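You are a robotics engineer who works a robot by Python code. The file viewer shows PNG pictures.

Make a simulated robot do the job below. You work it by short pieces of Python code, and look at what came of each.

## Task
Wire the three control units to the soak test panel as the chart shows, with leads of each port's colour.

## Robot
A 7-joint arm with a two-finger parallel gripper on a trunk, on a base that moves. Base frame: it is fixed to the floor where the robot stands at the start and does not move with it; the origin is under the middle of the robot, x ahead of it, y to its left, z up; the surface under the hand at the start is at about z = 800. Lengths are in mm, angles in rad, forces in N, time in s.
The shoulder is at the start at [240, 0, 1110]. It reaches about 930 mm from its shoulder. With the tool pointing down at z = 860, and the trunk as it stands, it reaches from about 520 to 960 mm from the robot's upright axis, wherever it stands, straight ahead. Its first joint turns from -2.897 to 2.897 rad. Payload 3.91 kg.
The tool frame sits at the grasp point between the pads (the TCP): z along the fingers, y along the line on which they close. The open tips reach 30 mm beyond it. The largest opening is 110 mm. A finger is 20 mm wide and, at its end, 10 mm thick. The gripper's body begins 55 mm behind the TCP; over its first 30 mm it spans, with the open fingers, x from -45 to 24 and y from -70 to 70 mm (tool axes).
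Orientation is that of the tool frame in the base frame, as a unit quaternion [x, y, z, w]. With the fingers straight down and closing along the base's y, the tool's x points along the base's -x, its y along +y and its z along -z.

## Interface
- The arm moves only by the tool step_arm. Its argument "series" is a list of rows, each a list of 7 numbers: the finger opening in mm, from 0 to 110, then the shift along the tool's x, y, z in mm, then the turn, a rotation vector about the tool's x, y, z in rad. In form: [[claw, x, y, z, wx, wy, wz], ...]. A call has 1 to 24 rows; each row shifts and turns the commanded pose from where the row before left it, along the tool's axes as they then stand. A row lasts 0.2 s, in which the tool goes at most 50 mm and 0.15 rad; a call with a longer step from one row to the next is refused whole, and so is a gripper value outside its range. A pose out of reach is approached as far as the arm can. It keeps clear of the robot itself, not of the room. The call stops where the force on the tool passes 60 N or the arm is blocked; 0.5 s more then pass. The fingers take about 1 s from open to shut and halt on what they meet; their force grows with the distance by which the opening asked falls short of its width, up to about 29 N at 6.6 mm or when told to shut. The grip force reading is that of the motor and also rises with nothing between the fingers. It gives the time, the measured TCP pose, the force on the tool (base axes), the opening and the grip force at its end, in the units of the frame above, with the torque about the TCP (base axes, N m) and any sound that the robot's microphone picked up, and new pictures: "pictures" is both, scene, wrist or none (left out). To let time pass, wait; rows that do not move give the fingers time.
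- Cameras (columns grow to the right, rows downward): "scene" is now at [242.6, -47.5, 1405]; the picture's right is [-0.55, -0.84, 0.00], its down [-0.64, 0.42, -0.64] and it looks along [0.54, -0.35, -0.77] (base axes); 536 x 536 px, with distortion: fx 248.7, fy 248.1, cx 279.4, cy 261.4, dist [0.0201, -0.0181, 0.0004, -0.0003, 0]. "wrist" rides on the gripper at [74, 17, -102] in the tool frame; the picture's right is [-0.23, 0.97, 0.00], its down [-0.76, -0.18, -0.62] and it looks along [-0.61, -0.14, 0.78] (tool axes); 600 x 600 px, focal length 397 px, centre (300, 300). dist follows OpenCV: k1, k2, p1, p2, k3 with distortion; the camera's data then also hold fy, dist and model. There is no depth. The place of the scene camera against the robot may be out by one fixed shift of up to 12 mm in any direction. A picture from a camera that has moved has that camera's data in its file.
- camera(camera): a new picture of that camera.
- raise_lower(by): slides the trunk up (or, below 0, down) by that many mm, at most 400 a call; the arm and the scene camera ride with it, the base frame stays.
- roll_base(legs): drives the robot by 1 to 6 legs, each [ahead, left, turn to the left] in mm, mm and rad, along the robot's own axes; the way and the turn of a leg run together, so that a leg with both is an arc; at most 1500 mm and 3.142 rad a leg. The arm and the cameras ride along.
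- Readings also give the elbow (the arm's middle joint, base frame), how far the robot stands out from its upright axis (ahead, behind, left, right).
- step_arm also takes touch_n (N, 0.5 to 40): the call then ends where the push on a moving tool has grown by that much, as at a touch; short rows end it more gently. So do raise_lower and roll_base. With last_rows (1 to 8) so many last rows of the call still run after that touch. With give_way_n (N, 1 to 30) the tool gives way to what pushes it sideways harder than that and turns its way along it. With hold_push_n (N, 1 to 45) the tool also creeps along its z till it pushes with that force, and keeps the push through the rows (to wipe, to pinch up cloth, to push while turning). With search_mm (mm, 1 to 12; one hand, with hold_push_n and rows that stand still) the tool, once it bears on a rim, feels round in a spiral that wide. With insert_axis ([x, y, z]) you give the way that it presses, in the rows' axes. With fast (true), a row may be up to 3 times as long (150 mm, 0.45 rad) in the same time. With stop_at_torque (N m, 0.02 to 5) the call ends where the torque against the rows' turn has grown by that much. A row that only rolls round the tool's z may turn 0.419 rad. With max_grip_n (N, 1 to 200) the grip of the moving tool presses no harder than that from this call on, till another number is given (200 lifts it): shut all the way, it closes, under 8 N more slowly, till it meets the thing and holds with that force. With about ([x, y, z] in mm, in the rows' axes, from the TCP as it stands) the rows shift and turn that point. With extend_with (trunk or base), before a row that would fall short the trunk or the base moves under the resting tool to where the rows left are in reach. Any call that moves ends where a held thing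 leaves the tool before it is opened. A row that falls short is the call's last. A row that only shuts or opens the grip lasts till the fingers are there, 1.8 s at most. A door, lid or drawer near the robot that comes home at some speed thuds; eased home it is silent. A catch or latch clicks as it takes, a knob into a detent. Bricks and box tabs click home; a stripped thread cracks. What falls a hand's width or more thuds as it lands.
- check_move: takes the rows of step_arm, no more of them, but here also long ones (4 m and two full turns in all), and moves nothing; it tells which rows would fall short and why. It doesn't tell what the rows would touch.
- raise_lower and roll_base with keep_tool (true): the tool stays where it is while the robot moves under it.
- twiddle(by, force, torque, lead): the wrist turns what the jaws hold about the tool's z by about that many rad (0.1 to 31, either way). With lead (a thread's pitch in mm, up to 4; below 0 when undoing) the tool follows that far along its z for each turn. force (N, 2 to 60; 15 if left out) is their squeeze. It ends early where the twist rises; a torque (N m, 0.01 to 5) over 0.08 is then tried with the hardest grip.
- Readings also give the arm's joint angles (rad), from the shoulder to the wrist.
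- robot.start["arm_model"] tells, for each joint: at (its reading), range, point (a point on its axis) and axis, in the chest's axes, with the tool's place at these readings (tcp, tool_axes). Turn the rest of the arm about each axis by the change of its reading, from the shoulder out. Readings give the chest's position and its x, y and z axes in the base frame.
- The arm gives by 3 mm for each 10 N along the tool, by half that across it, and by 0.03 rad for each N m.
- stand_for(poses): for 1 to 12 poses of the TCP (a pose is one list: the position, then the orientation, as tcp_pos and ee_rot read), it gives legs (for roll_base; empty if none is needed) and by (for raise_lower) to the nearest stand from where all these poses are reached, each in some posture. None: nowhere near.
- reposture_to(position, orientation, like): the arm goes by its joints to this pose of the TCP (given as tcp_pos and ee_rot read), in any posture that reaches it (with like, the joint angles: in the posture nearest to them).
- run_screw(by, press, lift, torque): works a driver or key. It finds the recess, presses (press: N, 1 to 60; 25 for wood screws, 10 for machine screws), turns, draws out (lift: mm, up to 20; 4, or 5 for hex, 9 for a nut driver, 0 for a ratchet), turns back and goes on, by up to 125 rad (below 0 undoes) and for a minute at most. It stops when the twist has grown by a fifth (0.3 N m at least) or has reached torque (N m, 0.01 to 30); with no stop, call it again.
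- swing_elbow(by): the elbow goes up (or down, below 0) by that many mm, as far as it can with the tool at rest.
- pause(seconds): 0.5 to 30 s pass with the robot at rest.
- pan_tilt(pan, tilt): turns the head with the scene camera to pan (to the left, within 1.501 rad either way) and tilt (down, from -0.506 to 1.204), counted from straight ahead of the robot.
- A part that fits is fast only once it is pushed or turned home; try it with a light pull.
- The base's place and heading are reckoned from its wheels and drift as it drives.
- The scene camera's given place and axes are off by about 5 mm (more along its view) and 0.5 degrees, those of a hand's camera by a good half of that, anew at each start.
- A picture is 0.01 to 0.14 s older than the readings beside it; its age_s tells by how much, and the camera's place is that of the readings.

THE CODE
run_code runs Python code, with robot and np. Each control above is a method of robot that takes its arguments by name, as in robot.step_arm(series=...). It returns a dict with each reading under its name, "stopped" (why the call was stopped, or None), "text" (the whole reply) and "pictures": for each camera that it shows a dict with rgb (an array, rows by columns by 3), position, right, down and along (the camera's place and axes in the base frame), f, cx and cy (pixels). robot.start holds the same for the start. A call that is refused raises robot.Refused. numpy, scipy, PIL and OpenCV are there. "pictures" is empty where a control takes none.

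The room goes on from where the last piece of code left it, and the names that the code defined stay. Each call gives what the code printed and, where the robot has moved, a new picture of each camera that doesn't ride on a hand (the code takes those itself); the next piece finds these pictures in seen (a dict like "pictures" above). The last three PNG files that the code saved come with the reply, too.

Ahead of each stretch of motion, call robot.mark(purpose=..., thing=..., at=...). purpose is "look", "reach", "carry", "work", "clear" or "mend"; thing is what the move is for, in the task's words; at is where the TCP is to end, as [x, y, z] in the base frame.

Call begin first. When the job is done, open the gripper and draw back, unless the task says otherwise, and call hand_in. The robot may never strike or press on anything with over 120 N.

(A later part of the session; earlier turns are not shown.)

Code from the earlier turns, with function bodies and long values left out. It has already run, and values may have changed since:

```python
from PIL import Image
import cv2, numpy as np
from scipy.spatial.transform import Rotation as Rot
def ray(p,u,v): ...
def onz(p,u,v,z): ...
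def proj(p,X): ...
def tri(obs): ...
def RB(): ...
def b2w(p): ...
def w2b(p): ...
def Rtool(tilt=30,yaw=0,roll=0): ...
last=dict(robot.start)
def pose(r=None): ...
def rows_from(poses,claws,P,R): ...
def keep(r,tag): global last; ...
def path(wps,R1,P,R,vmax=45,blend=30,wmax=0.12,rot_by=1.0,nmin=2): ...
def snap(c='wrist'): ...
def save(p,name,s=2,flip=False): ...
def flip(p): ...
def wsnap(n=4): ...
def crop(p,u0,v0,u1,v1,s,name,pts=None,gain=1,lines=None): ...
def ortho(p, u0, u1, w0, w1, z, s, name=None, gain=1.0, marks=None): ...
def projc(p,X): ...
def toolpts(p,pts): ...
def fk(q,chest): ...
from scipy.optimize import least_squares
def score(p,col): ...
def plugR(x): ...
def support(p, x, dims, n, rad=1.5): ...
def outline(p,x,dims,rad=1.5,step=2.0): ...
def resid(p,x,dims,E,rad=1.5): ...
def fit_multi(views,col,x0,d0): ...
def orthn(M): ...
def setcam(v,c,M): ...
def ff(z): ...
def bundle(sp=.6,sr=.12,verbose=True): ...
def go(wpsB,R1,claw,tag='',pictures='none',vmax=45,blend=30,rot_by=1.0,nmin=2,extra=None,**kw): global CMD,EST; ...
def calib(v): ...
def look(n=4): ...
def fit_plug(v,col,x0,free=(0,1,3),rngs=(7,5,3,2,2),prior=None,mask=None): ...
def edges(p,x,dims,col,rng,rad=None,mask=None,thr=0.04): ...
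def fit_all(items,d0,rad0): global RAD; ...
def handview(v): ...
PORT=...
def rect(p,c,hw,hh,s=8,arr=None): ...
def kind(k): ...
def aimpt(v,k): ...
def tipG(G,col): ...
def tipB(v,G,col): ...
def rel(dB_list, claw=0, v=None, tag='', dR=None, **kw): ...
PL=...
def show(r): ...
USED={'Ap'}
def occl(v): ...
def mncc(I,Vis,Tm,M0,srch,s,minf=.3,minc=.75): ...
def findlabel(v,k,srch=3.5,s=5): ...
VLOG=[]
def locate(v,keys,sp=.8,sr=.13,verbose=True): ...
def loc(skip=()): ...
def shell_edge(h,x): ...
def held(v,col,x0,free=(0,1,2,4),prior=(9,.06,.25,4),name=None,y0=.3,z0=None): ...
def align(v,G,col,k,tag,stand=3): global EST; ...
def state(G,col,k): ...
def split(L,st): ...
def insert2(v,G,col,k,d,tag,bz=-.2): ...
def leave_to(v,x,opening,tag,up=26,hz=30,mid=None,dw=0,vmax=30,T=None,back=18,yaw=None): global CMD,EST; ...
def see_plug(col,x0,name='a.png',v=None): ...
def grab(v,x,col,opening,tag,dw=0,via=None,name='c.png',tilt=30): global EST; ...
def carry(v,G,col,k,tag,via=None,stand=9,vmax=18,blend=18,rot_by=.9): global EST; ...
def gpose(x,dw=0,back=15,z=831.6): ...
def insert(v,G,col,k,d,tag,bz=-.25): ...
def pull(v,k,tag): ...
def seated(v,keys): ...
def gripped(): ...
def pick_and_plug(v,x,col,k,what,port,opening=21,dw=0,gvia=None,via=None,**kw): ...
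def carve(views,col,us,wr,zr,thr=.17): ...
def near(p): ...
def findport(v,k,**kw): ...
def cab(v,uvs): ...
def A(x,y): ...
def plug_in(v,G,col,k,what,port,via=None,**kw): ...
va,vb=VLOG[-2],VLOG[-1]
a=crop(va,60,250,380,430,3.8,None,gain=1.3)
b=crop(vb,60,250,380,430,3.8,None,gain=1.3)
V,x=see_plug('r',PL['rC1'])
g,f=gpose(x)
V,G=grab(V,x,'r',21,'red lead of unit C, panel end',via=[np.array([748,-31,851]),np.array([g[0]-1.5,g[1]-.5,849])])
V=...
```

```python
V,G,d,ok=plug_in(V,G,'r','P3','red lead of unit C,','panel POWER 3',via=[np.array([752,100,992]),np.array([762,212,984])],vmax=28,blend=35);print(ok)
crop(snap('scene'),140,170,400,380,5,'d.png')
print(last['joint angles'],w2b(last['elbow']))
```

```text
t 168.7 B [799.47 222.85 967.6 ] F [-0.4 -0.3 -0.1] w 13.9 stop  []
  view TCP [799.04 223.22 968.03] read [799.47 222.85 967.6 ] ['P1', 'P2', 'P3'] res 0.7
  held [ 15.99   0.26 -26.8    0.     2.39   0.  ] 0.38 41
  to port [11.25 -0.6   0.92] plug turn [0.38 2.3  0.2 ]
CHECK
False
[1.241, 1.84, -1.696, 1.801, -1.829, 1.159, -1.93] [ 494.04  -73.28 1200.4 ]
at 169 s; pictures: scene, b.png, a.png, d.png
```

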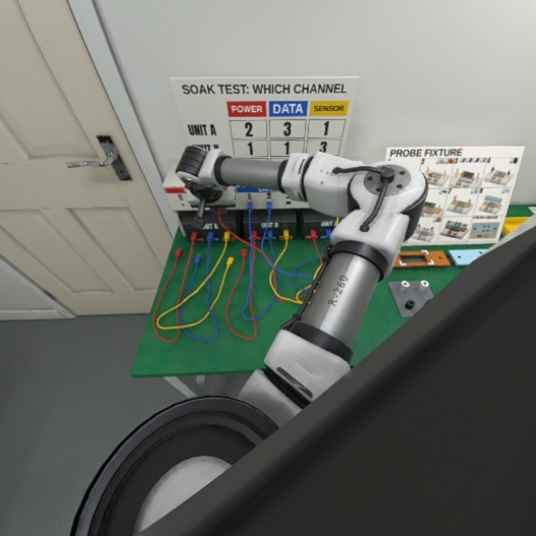

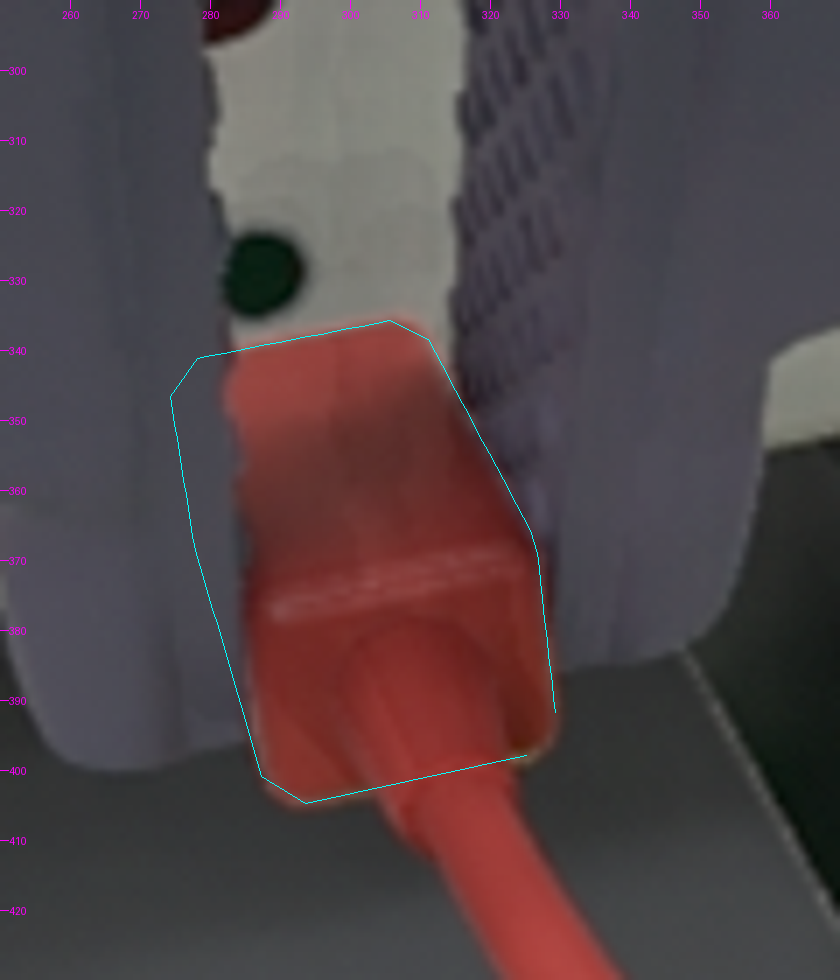

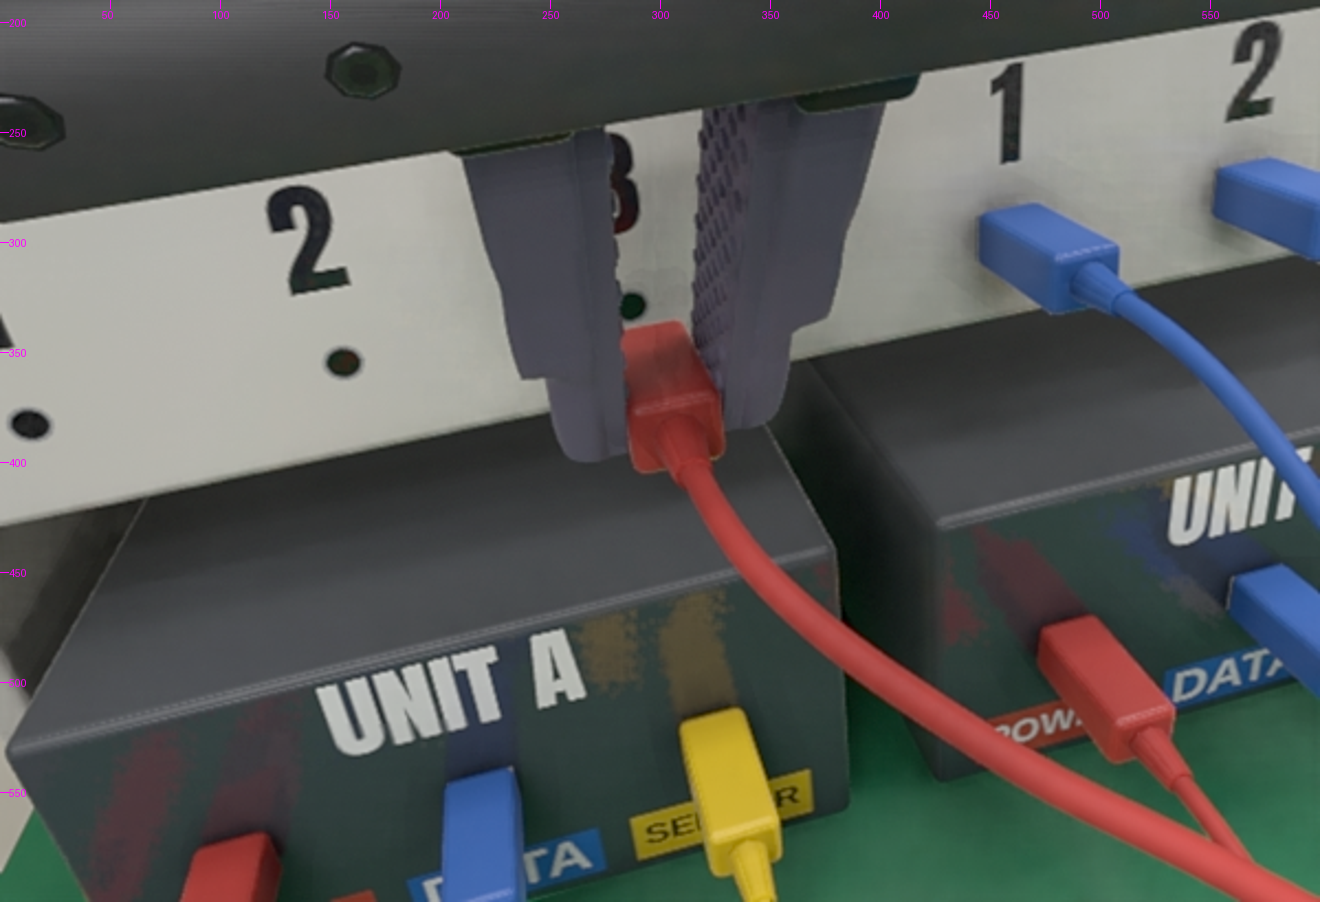

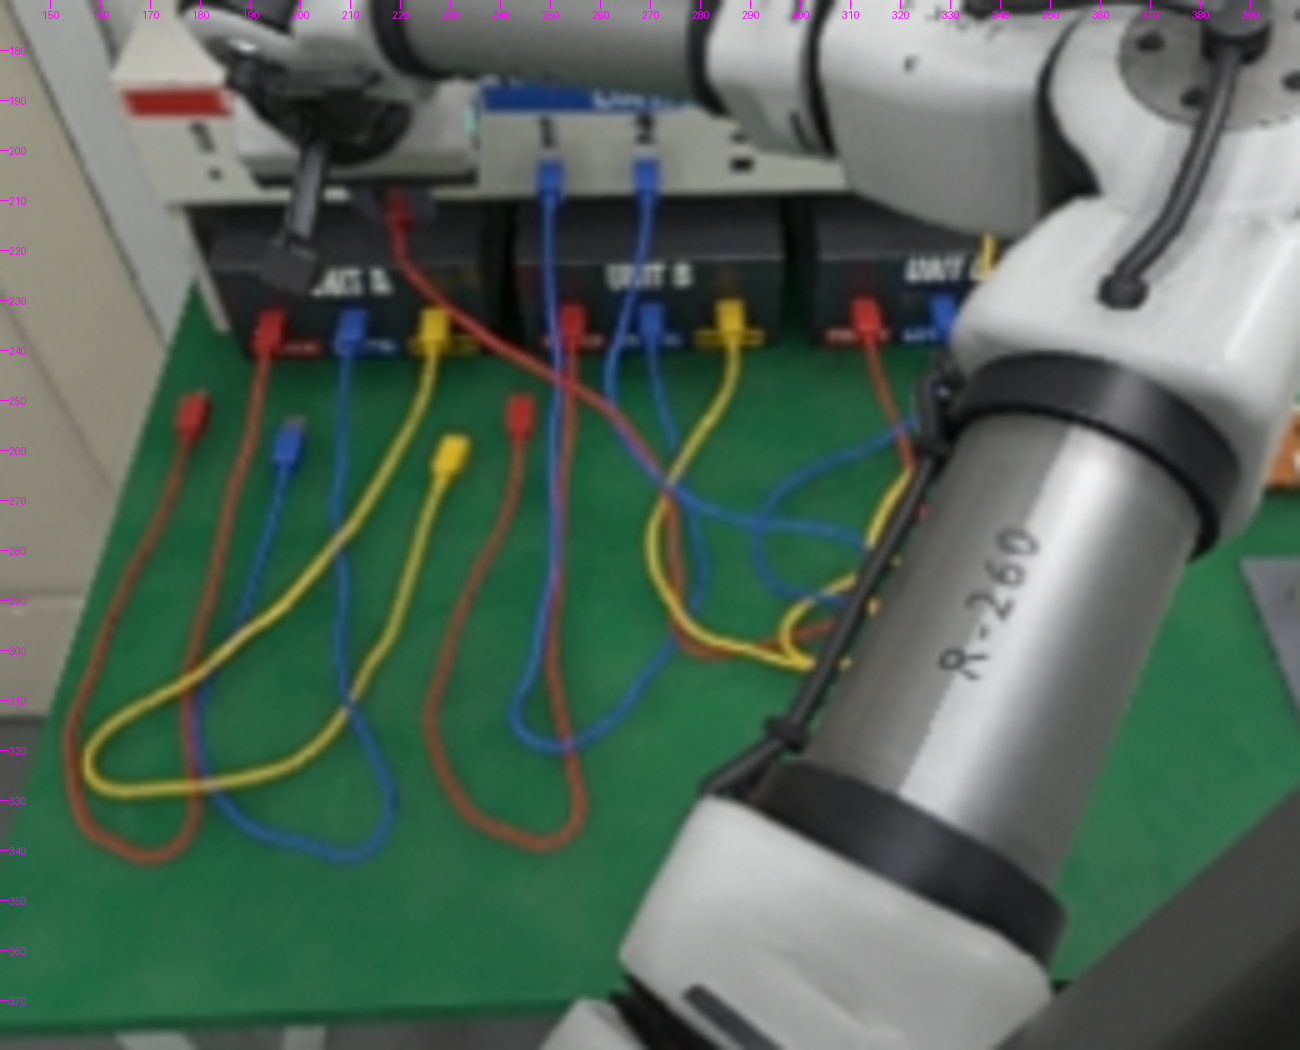

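```python
G=np.array([16.1,.22,-26.85,0,.2,0]);d=aimpt(V,'P3')-tipB(V,G,'r');print(d)
V,t,ok=insert(V,G,'r','P3',d,'push red lead of unit C into panel POWER 3');print(ok)
```

```text
[11.12 -0.55  0.09]
t 170.9 B [822.18 222.79 968.8 ] F [-13.1  -0.1  -1.3] w 13.9 stop  ['heard: snap']
  view TCP [821.32 223.06 967.77] read [822.18 222.79 968.8 ] ['P2'] res 0.1
  held [ 15.92   0.28 -26.81   0.     1.5    0.  ] 0.37 43 tip-port [10.85  0.19 -0.74] gap -1.9
True
at 171 s; pictures: scene, b.png
```

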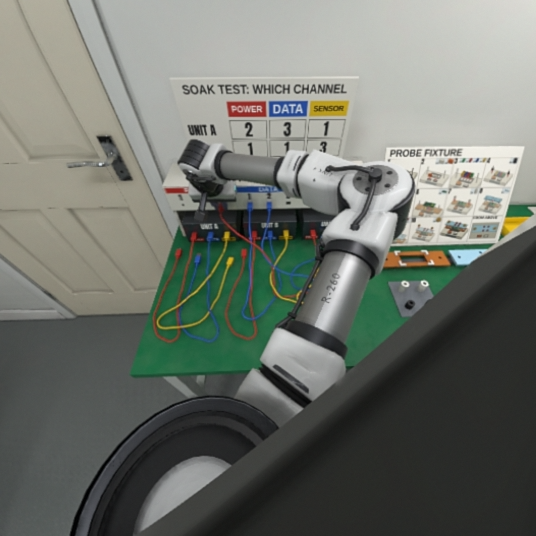

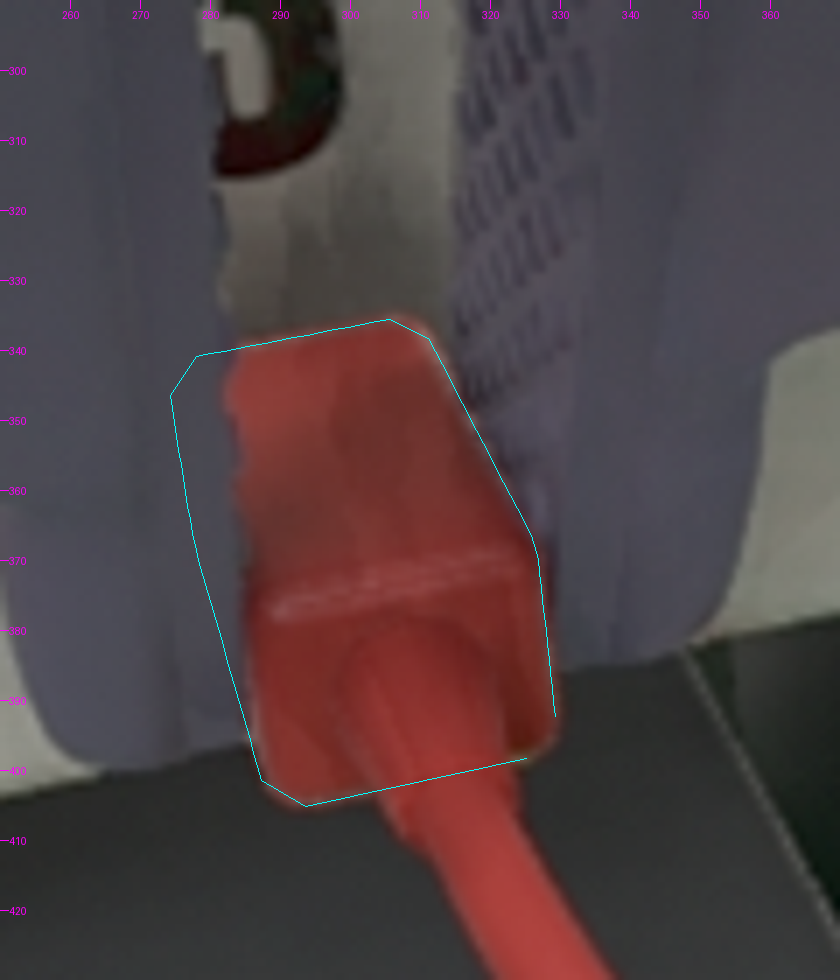

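```python
V,ok=pull(V,'P3','light pull on red plug in panel POWER 3');print(ok)
Sc=snap('scene')
C=lambda k:PORT[k]-[14,0,0]
cal=[(PORT['P1'],215,174),(PORT['D3'],742,164),(C('D1'),549,178),(C('D2'),646,177),(C('Ap'),271,331),(C('Ad'),351,329),(C('As'),434,328),(C('Bp'),571,324),(C('Bd'),651,323),(C('Bs'),731,319),(C('Cp'),866,319),([777.3,377.3,805],192,415),([746.3,311,805],289,441),([734.7,208.3,805],451,457),([768.7,167.4,805],519,415)]
def scal(S,z):
    q=dict(S);M=Rot.from_rotvec(np.radians(z[3:])).as_matrix()@np.stack([S['right'],S['down'],S['along']],1);setcam(q,S['position']+z[:3],M);return q
s=least_squares(lambda z:np.r_[(projc(scal(Sc,z),np.array([b2w(c[0]) for c in cal]))-np.array([(140+c[1]/5,170+c[2]/5) for c in cal])).ravel()/.5,z[:3]/8,z[3:]/.5],np.zeros(6));SZ=s.x;print(SZ,np.abs(s.fun[:-6]).mean()*.5)
def ssnap():
    ps=[snap('scene') for i in range(4)];p=dict(ps[-1]);p['rgb']=np.mean([x['rgb'] for x in ps],0).astype(np.uint8);return scal(p,SZ)
Sc=ssnap();crop(Sc,170,190,310,310,9,'a.png');crop(V,250,330,600,600,3.6,'b.png',gain=1.3)
```

```text
t 171.8 B [821.7  222.62 968.3 ] F [ 1.9  1.9 -0.8] w 13.9 stop  []
  view TCP [820.92 222.84 967.37] read [821.7  222.62 968.3 ] ['P2'] res 0.1
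  pull 1.9 N, moved -0.4
True
[-7.84 -4.82  1.18 -0.34  0.17 -0.13] 0.20560982708814493
at 172 s; pictures: scene, a.png, b.png
```

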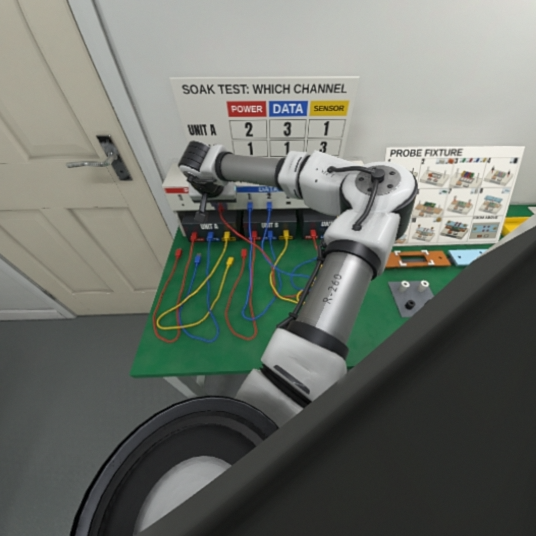

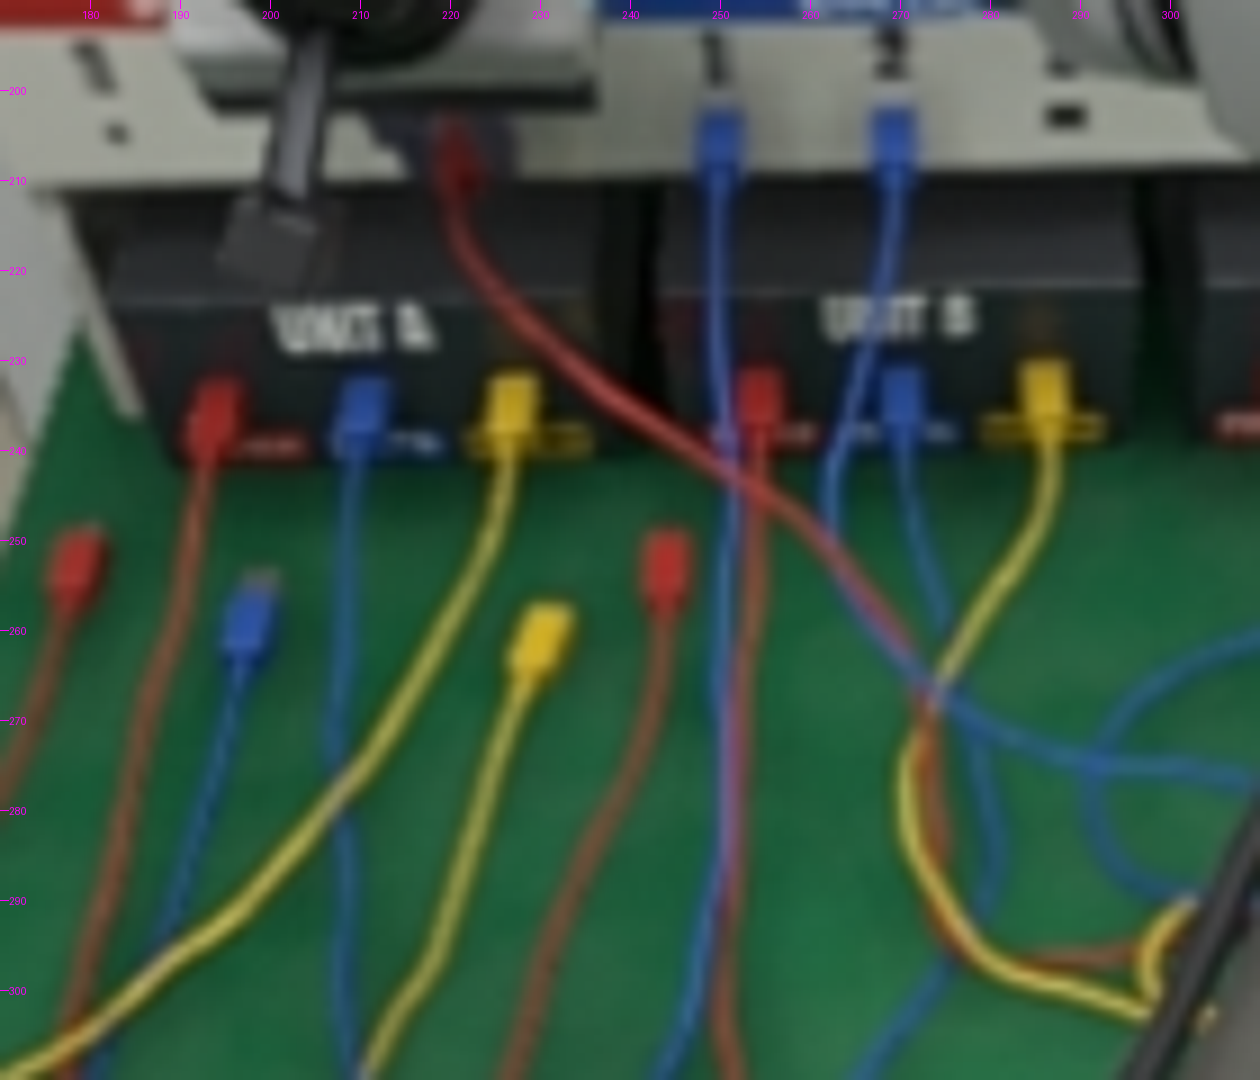

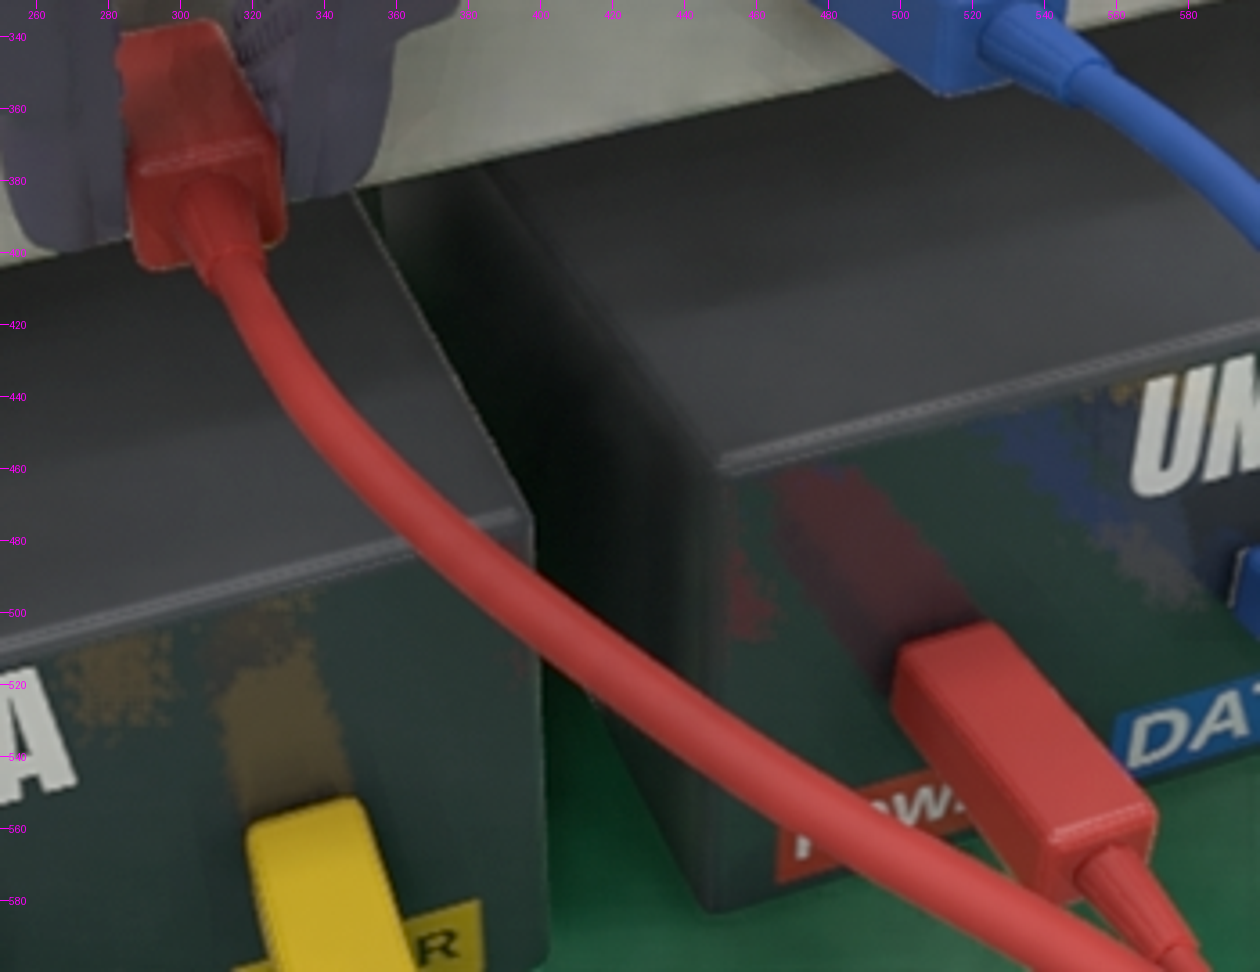

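```python
def curve3(v,uvs,S,poly):
    poly=np.array(poly,float);dense=np.concatenate([np.linspace(a,b,30) for a,b in zip(poly[:-1],poly[1:])]);out=[]
    for uv in uvs:
        o,d=ray(v,*uv);ts=np.arange(60,300,.5);X=o+ts[:,None]*d;q=projc(S,X)
        e=np.linalg.norm(q[:,None]-dense[None],axis=2).min(1);ok=np.where(e<e.min()+.4)[0]
        out.append(np.r_[w2b(X[np.argmin(e)]).round(),e.min().round(1),ts[ok[-1]]-ts[ok[0]]])
    return np.array(out)
poly=[(170+x/9,190+y/9) for x,y in [(452,190),(460,230),(490,285),(560,355),(640,415),(735,475),(810,525),(870,600),(925,680)]]
print(curve3(V,[(250+x/3.6,330+y/3.6) for x,y in [(262,330),(340,430),(470,560),(650,700),(850,830),(1100,960)]],Sc,poly))
for pt in poly[4:]:
    print([w2b(onz(Sc,*pt,z)).round() for z in (900,880,860,840)])
print(PL['yA2'],PL['rB1'])
```

```text
[[805.  223.  940.    0.    7.5]
 [794.  219.  939.    0.    8. ]
 [783.  213.  935.    0.    8. ]
 [771.  206.  933.    0.1  13.5]
 [763.  196.  928.    0.   13.5]
 [751.  190.  931.    0.   12. ]]
[array([750., 165., 900.]), array([770., 168., 880.]), array([791., 172., 860.]), array([811., 175., 840.])]
[array([722., 133., 900.]), array([741., 136., 880.]), array([761., 138., 860.]), array([780., 140., 840.])]
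[array([700., 110., 900.]), array([718., 111., 880.]), array([737., 112., 860.]), array([756., 113., 840.])]
[array([668.,  91., 900.]), array([686.,  92., 880.]), array([703.,  92., 860.]), array([721.,  93., 840.])]
[array([637.,  75., 900.]), array([653.,  75., 880.]), array([669.,  75., 860.]), array([685.,  75., 840.])]
[734.67 208.32 805.   -11.82   0.     0.  ] [769.26 167.72 805.     0.65   0.     0.  ]
at 172 s; pictures: none, as the robot has not moved
```

```python
leave_to(V,PL['yA2'],21,'yellow lead of unit A, panel end',up=30,back=24,mid=[np.array([735,220,985]),np.array([700,212,920])],T=np.array([705,210,866.]),vmax=36)
V,x=see_plug('y',PL['yA2']);seated(V,USED)
_,PL['rB1']=see_plug('r',PL['rB1'],None,V)
```

```text
t 174.7 B [704.95 209.85 866.6 ] F [0.2 0.2 0.1] w 20.9 stop  []
  view TCP [703.91 209.72 866.75] read [704.95 209.85 866.6 ] ['ApL', 'BsL'] res 0.7
  plug [736.47 208.91 805.   -14.33   0.     0.  ] 0.3 63
  seated (shift u,w) {'Ad': ([0.3, 0.3], 0.14, 45), 'Bs': ([2.4, -1.9], 0.09, 20)}
  plug [770.23 166.82 805.    -0.66   0.     0.  ] 0.27 22
at 175 s; pictures: scene, a.png
```

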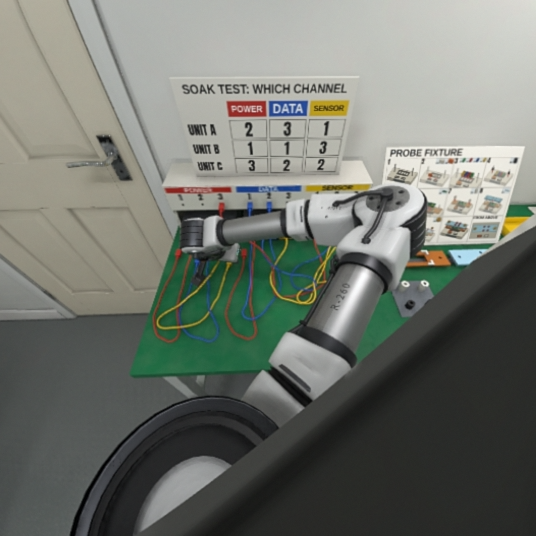

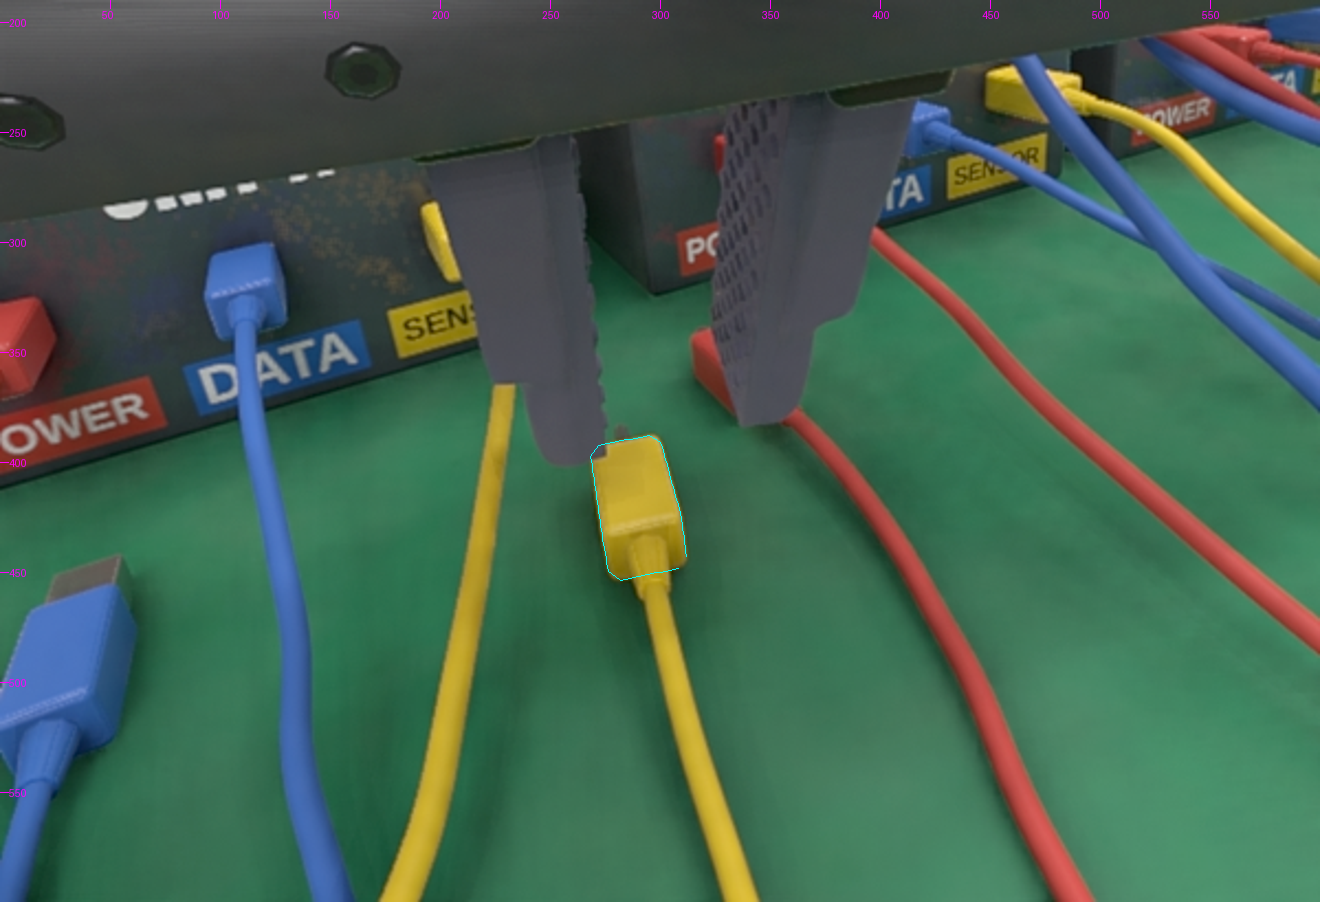

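```python
print(cab(V,[A(503,390),A(485,520),A(460,660),A(430,820)]))
x[3]=-13.5;g,f=gpose(x);print(g)
V,G=grab(V,x,'y',21,'yellow lead of unit A, panel end',via=[np.array([g[0]-8,g[1]+1,849])])
if gripped():
    T=np.array([728,120,990.]);EST=(V['Pe'],V['Re'])
    robot.mark(purpose='carry',thing='yellow lead of unit A to panel SENSOR 1',at=list(b2w([798,-61,967])))
    go([np.array([708,214,880]),np.array([712,205,975]),T],Rtool(30,0),0,'lift',vmax=28,blend=40)
    V=loc();G1,e,n=held(V,'y',G,name='b.png');print(G1,e,n)
    crop(V,0,190,600,600,2.2,'a.png',gain=1.4);crop(snap('scene'),140,170,400,380,5,'d.png')
```

```text
[[751. 228. 831.]
 [725. 239. 823.]
 [704. 249. 816.]
 [686. 258. 810.]]
[721.88 212.41 831.6 ]
t 177.3 B [721.74 214.75 833.6 ] F [ 0.1  0.1 -0.5] w 13.8 stop  []
  view TCP [720.88 213.39 833.04] read [721.74 214.75 833.6 ] ['BsL'] res 0.6
  expected [ 16.3    0.3  -27.98] held [ 14.91   0.15 -26.4    0.    -0.73   0.  ] 0.22 55
t 179.8 B [727.51 118.66 989.9 ] F [-0.3  0.5 -0.4] w 13.8 stop  []
  view TCP [727.76 119.12 989.8 ] read [727.51 118.66 989.9 ] ['D3', 'S1'] res 0.2
[ 14.73   0.25 -26.39   0.     0.38   0.  ] 0.37 52
at 180 s; pictures: scene, b.png, a.png, d.png
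```

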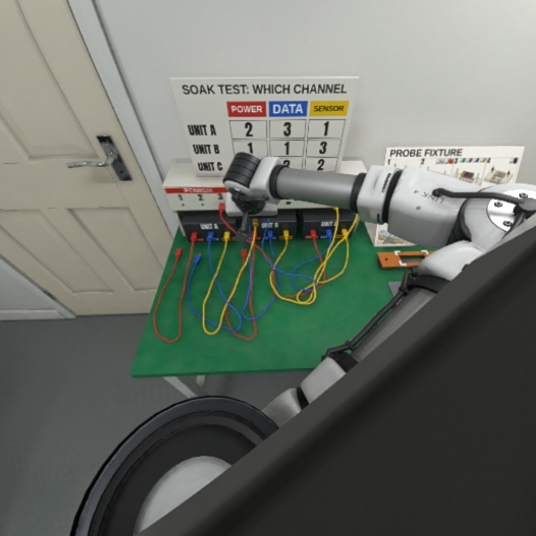

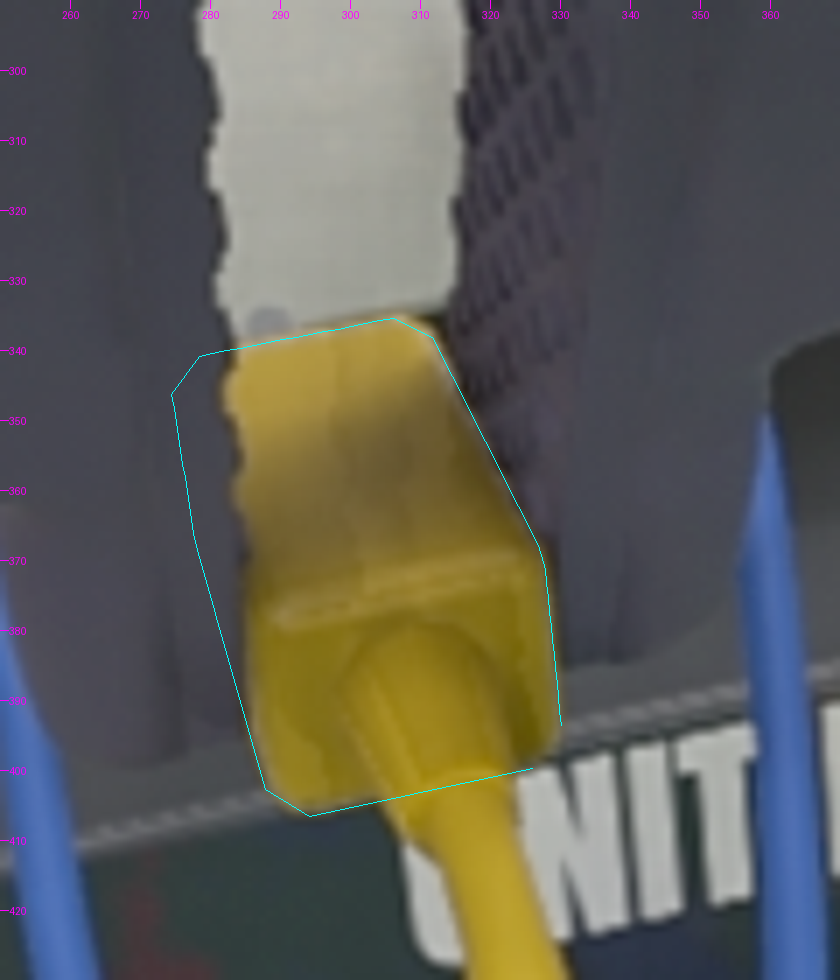

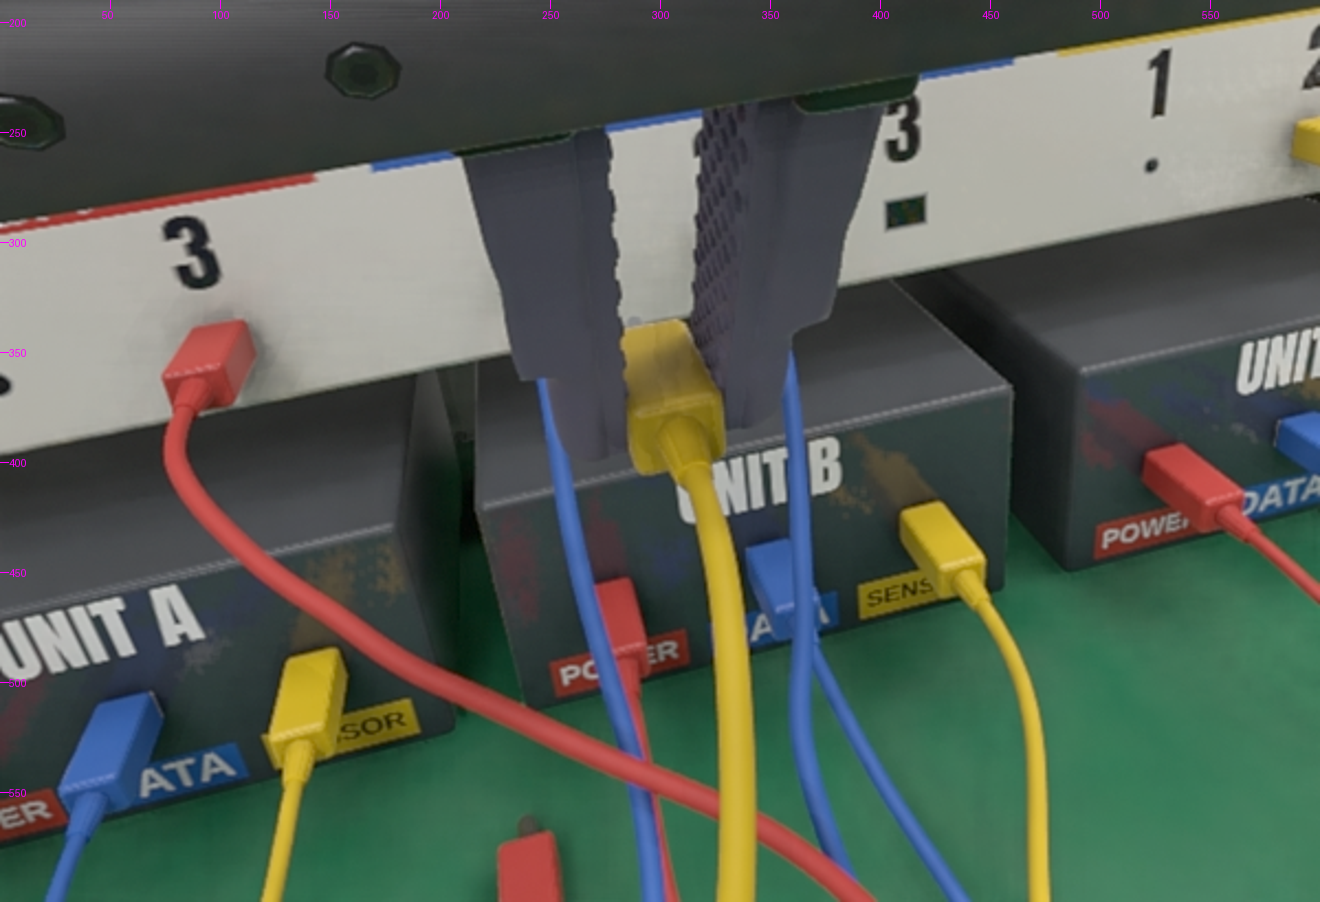

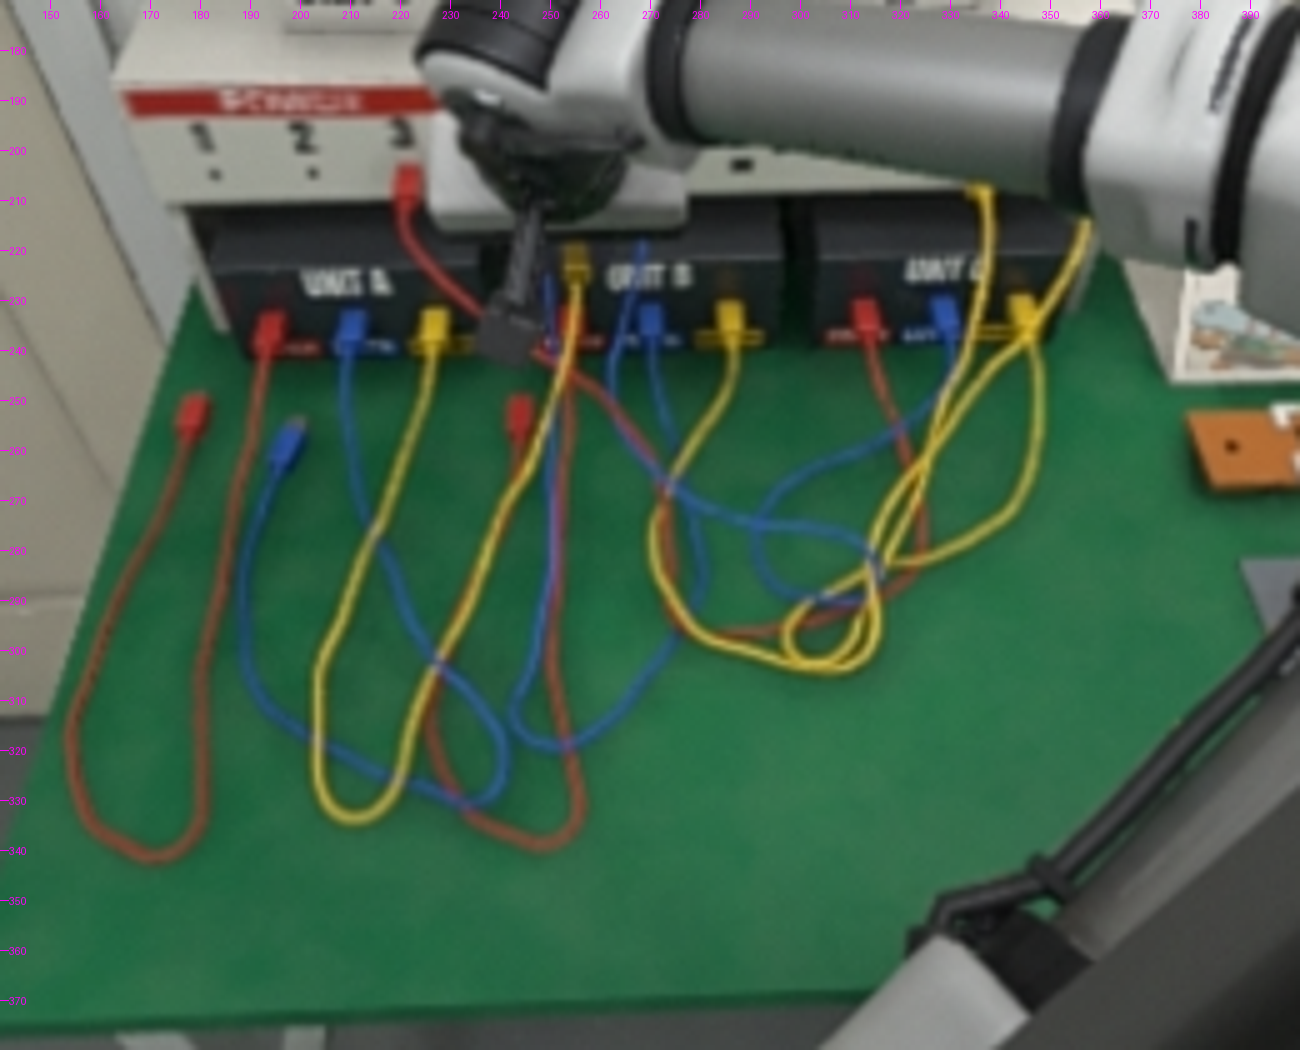

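```python
def plug_in(v,G,col,k,what,port,via=None,**kw):
    v,G2,d=carry(v,G,col,k,what+' plug to '+port,via=via,**kw)
    same=abs(G2[0]-G[0])<.9 and -1.5<G2[4]-G[4]<2.9 and abs(G2[2]-G[2])<.6
    if same:
        G2=G*.8+G2*.2;d=aimpt(v,k)-tipB(v,G2,col);print('  aim',d)
    if not same or np.abs(d[1:]).max()>2.5 or d[0]<4 or len(v['ports'])<1:
        print('CHECK');return v,G2,d,False
    v,t,ok=insert(v,G2,col,k,d,'push '+what+' plug into '+port)
    return v,G2,d,ok
V,G,d,ok=plug_in(V,G,'y','S1','yellow lead of unit A,','panel SENSOR 1',via=[np.array([742,10,990]),np.array([758,-56,982])],vmax=28,blend=35);print(ok)
crop(snap('scene'),140,170,400,380,5,'d.png')
```

```text
t 182.3 B [798.46 -59.89 968.  ] F [ 0.1 -0.7  0.6] w 13.8 stop  []
  view TCP [798.64 -61.14 967.48] read [798.46 -59.89 968.  ] ['D3', 'S1'] res 0.3
  held [ 14.67   0.27 -26.36   0.     0.6    0.  ] 0.24 54
  to port [8.34 0.19 0.23] plug turn [-0.26  0.3  -0.18]
  aim [ 8.16  0.29 -0.26]
t 184.8 B [822.06 -60.46 966.5 ] F [-16.3  -0.1   1.4] w 13.8 stop  ['heard: snap']
  view TCP [822.13 -60.47 967.1 ] read [822.06 -60.46 966.5 ] ['D3'] res 0.0
  held [ 14.72   0.26 -26.31   0.    -0.31   0.  ] 0.3 53 tip-port [15.    0.3  -0.59] gap -1.5
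True
at 185 s; pictures: scene, a.png, b.png, d.png
```

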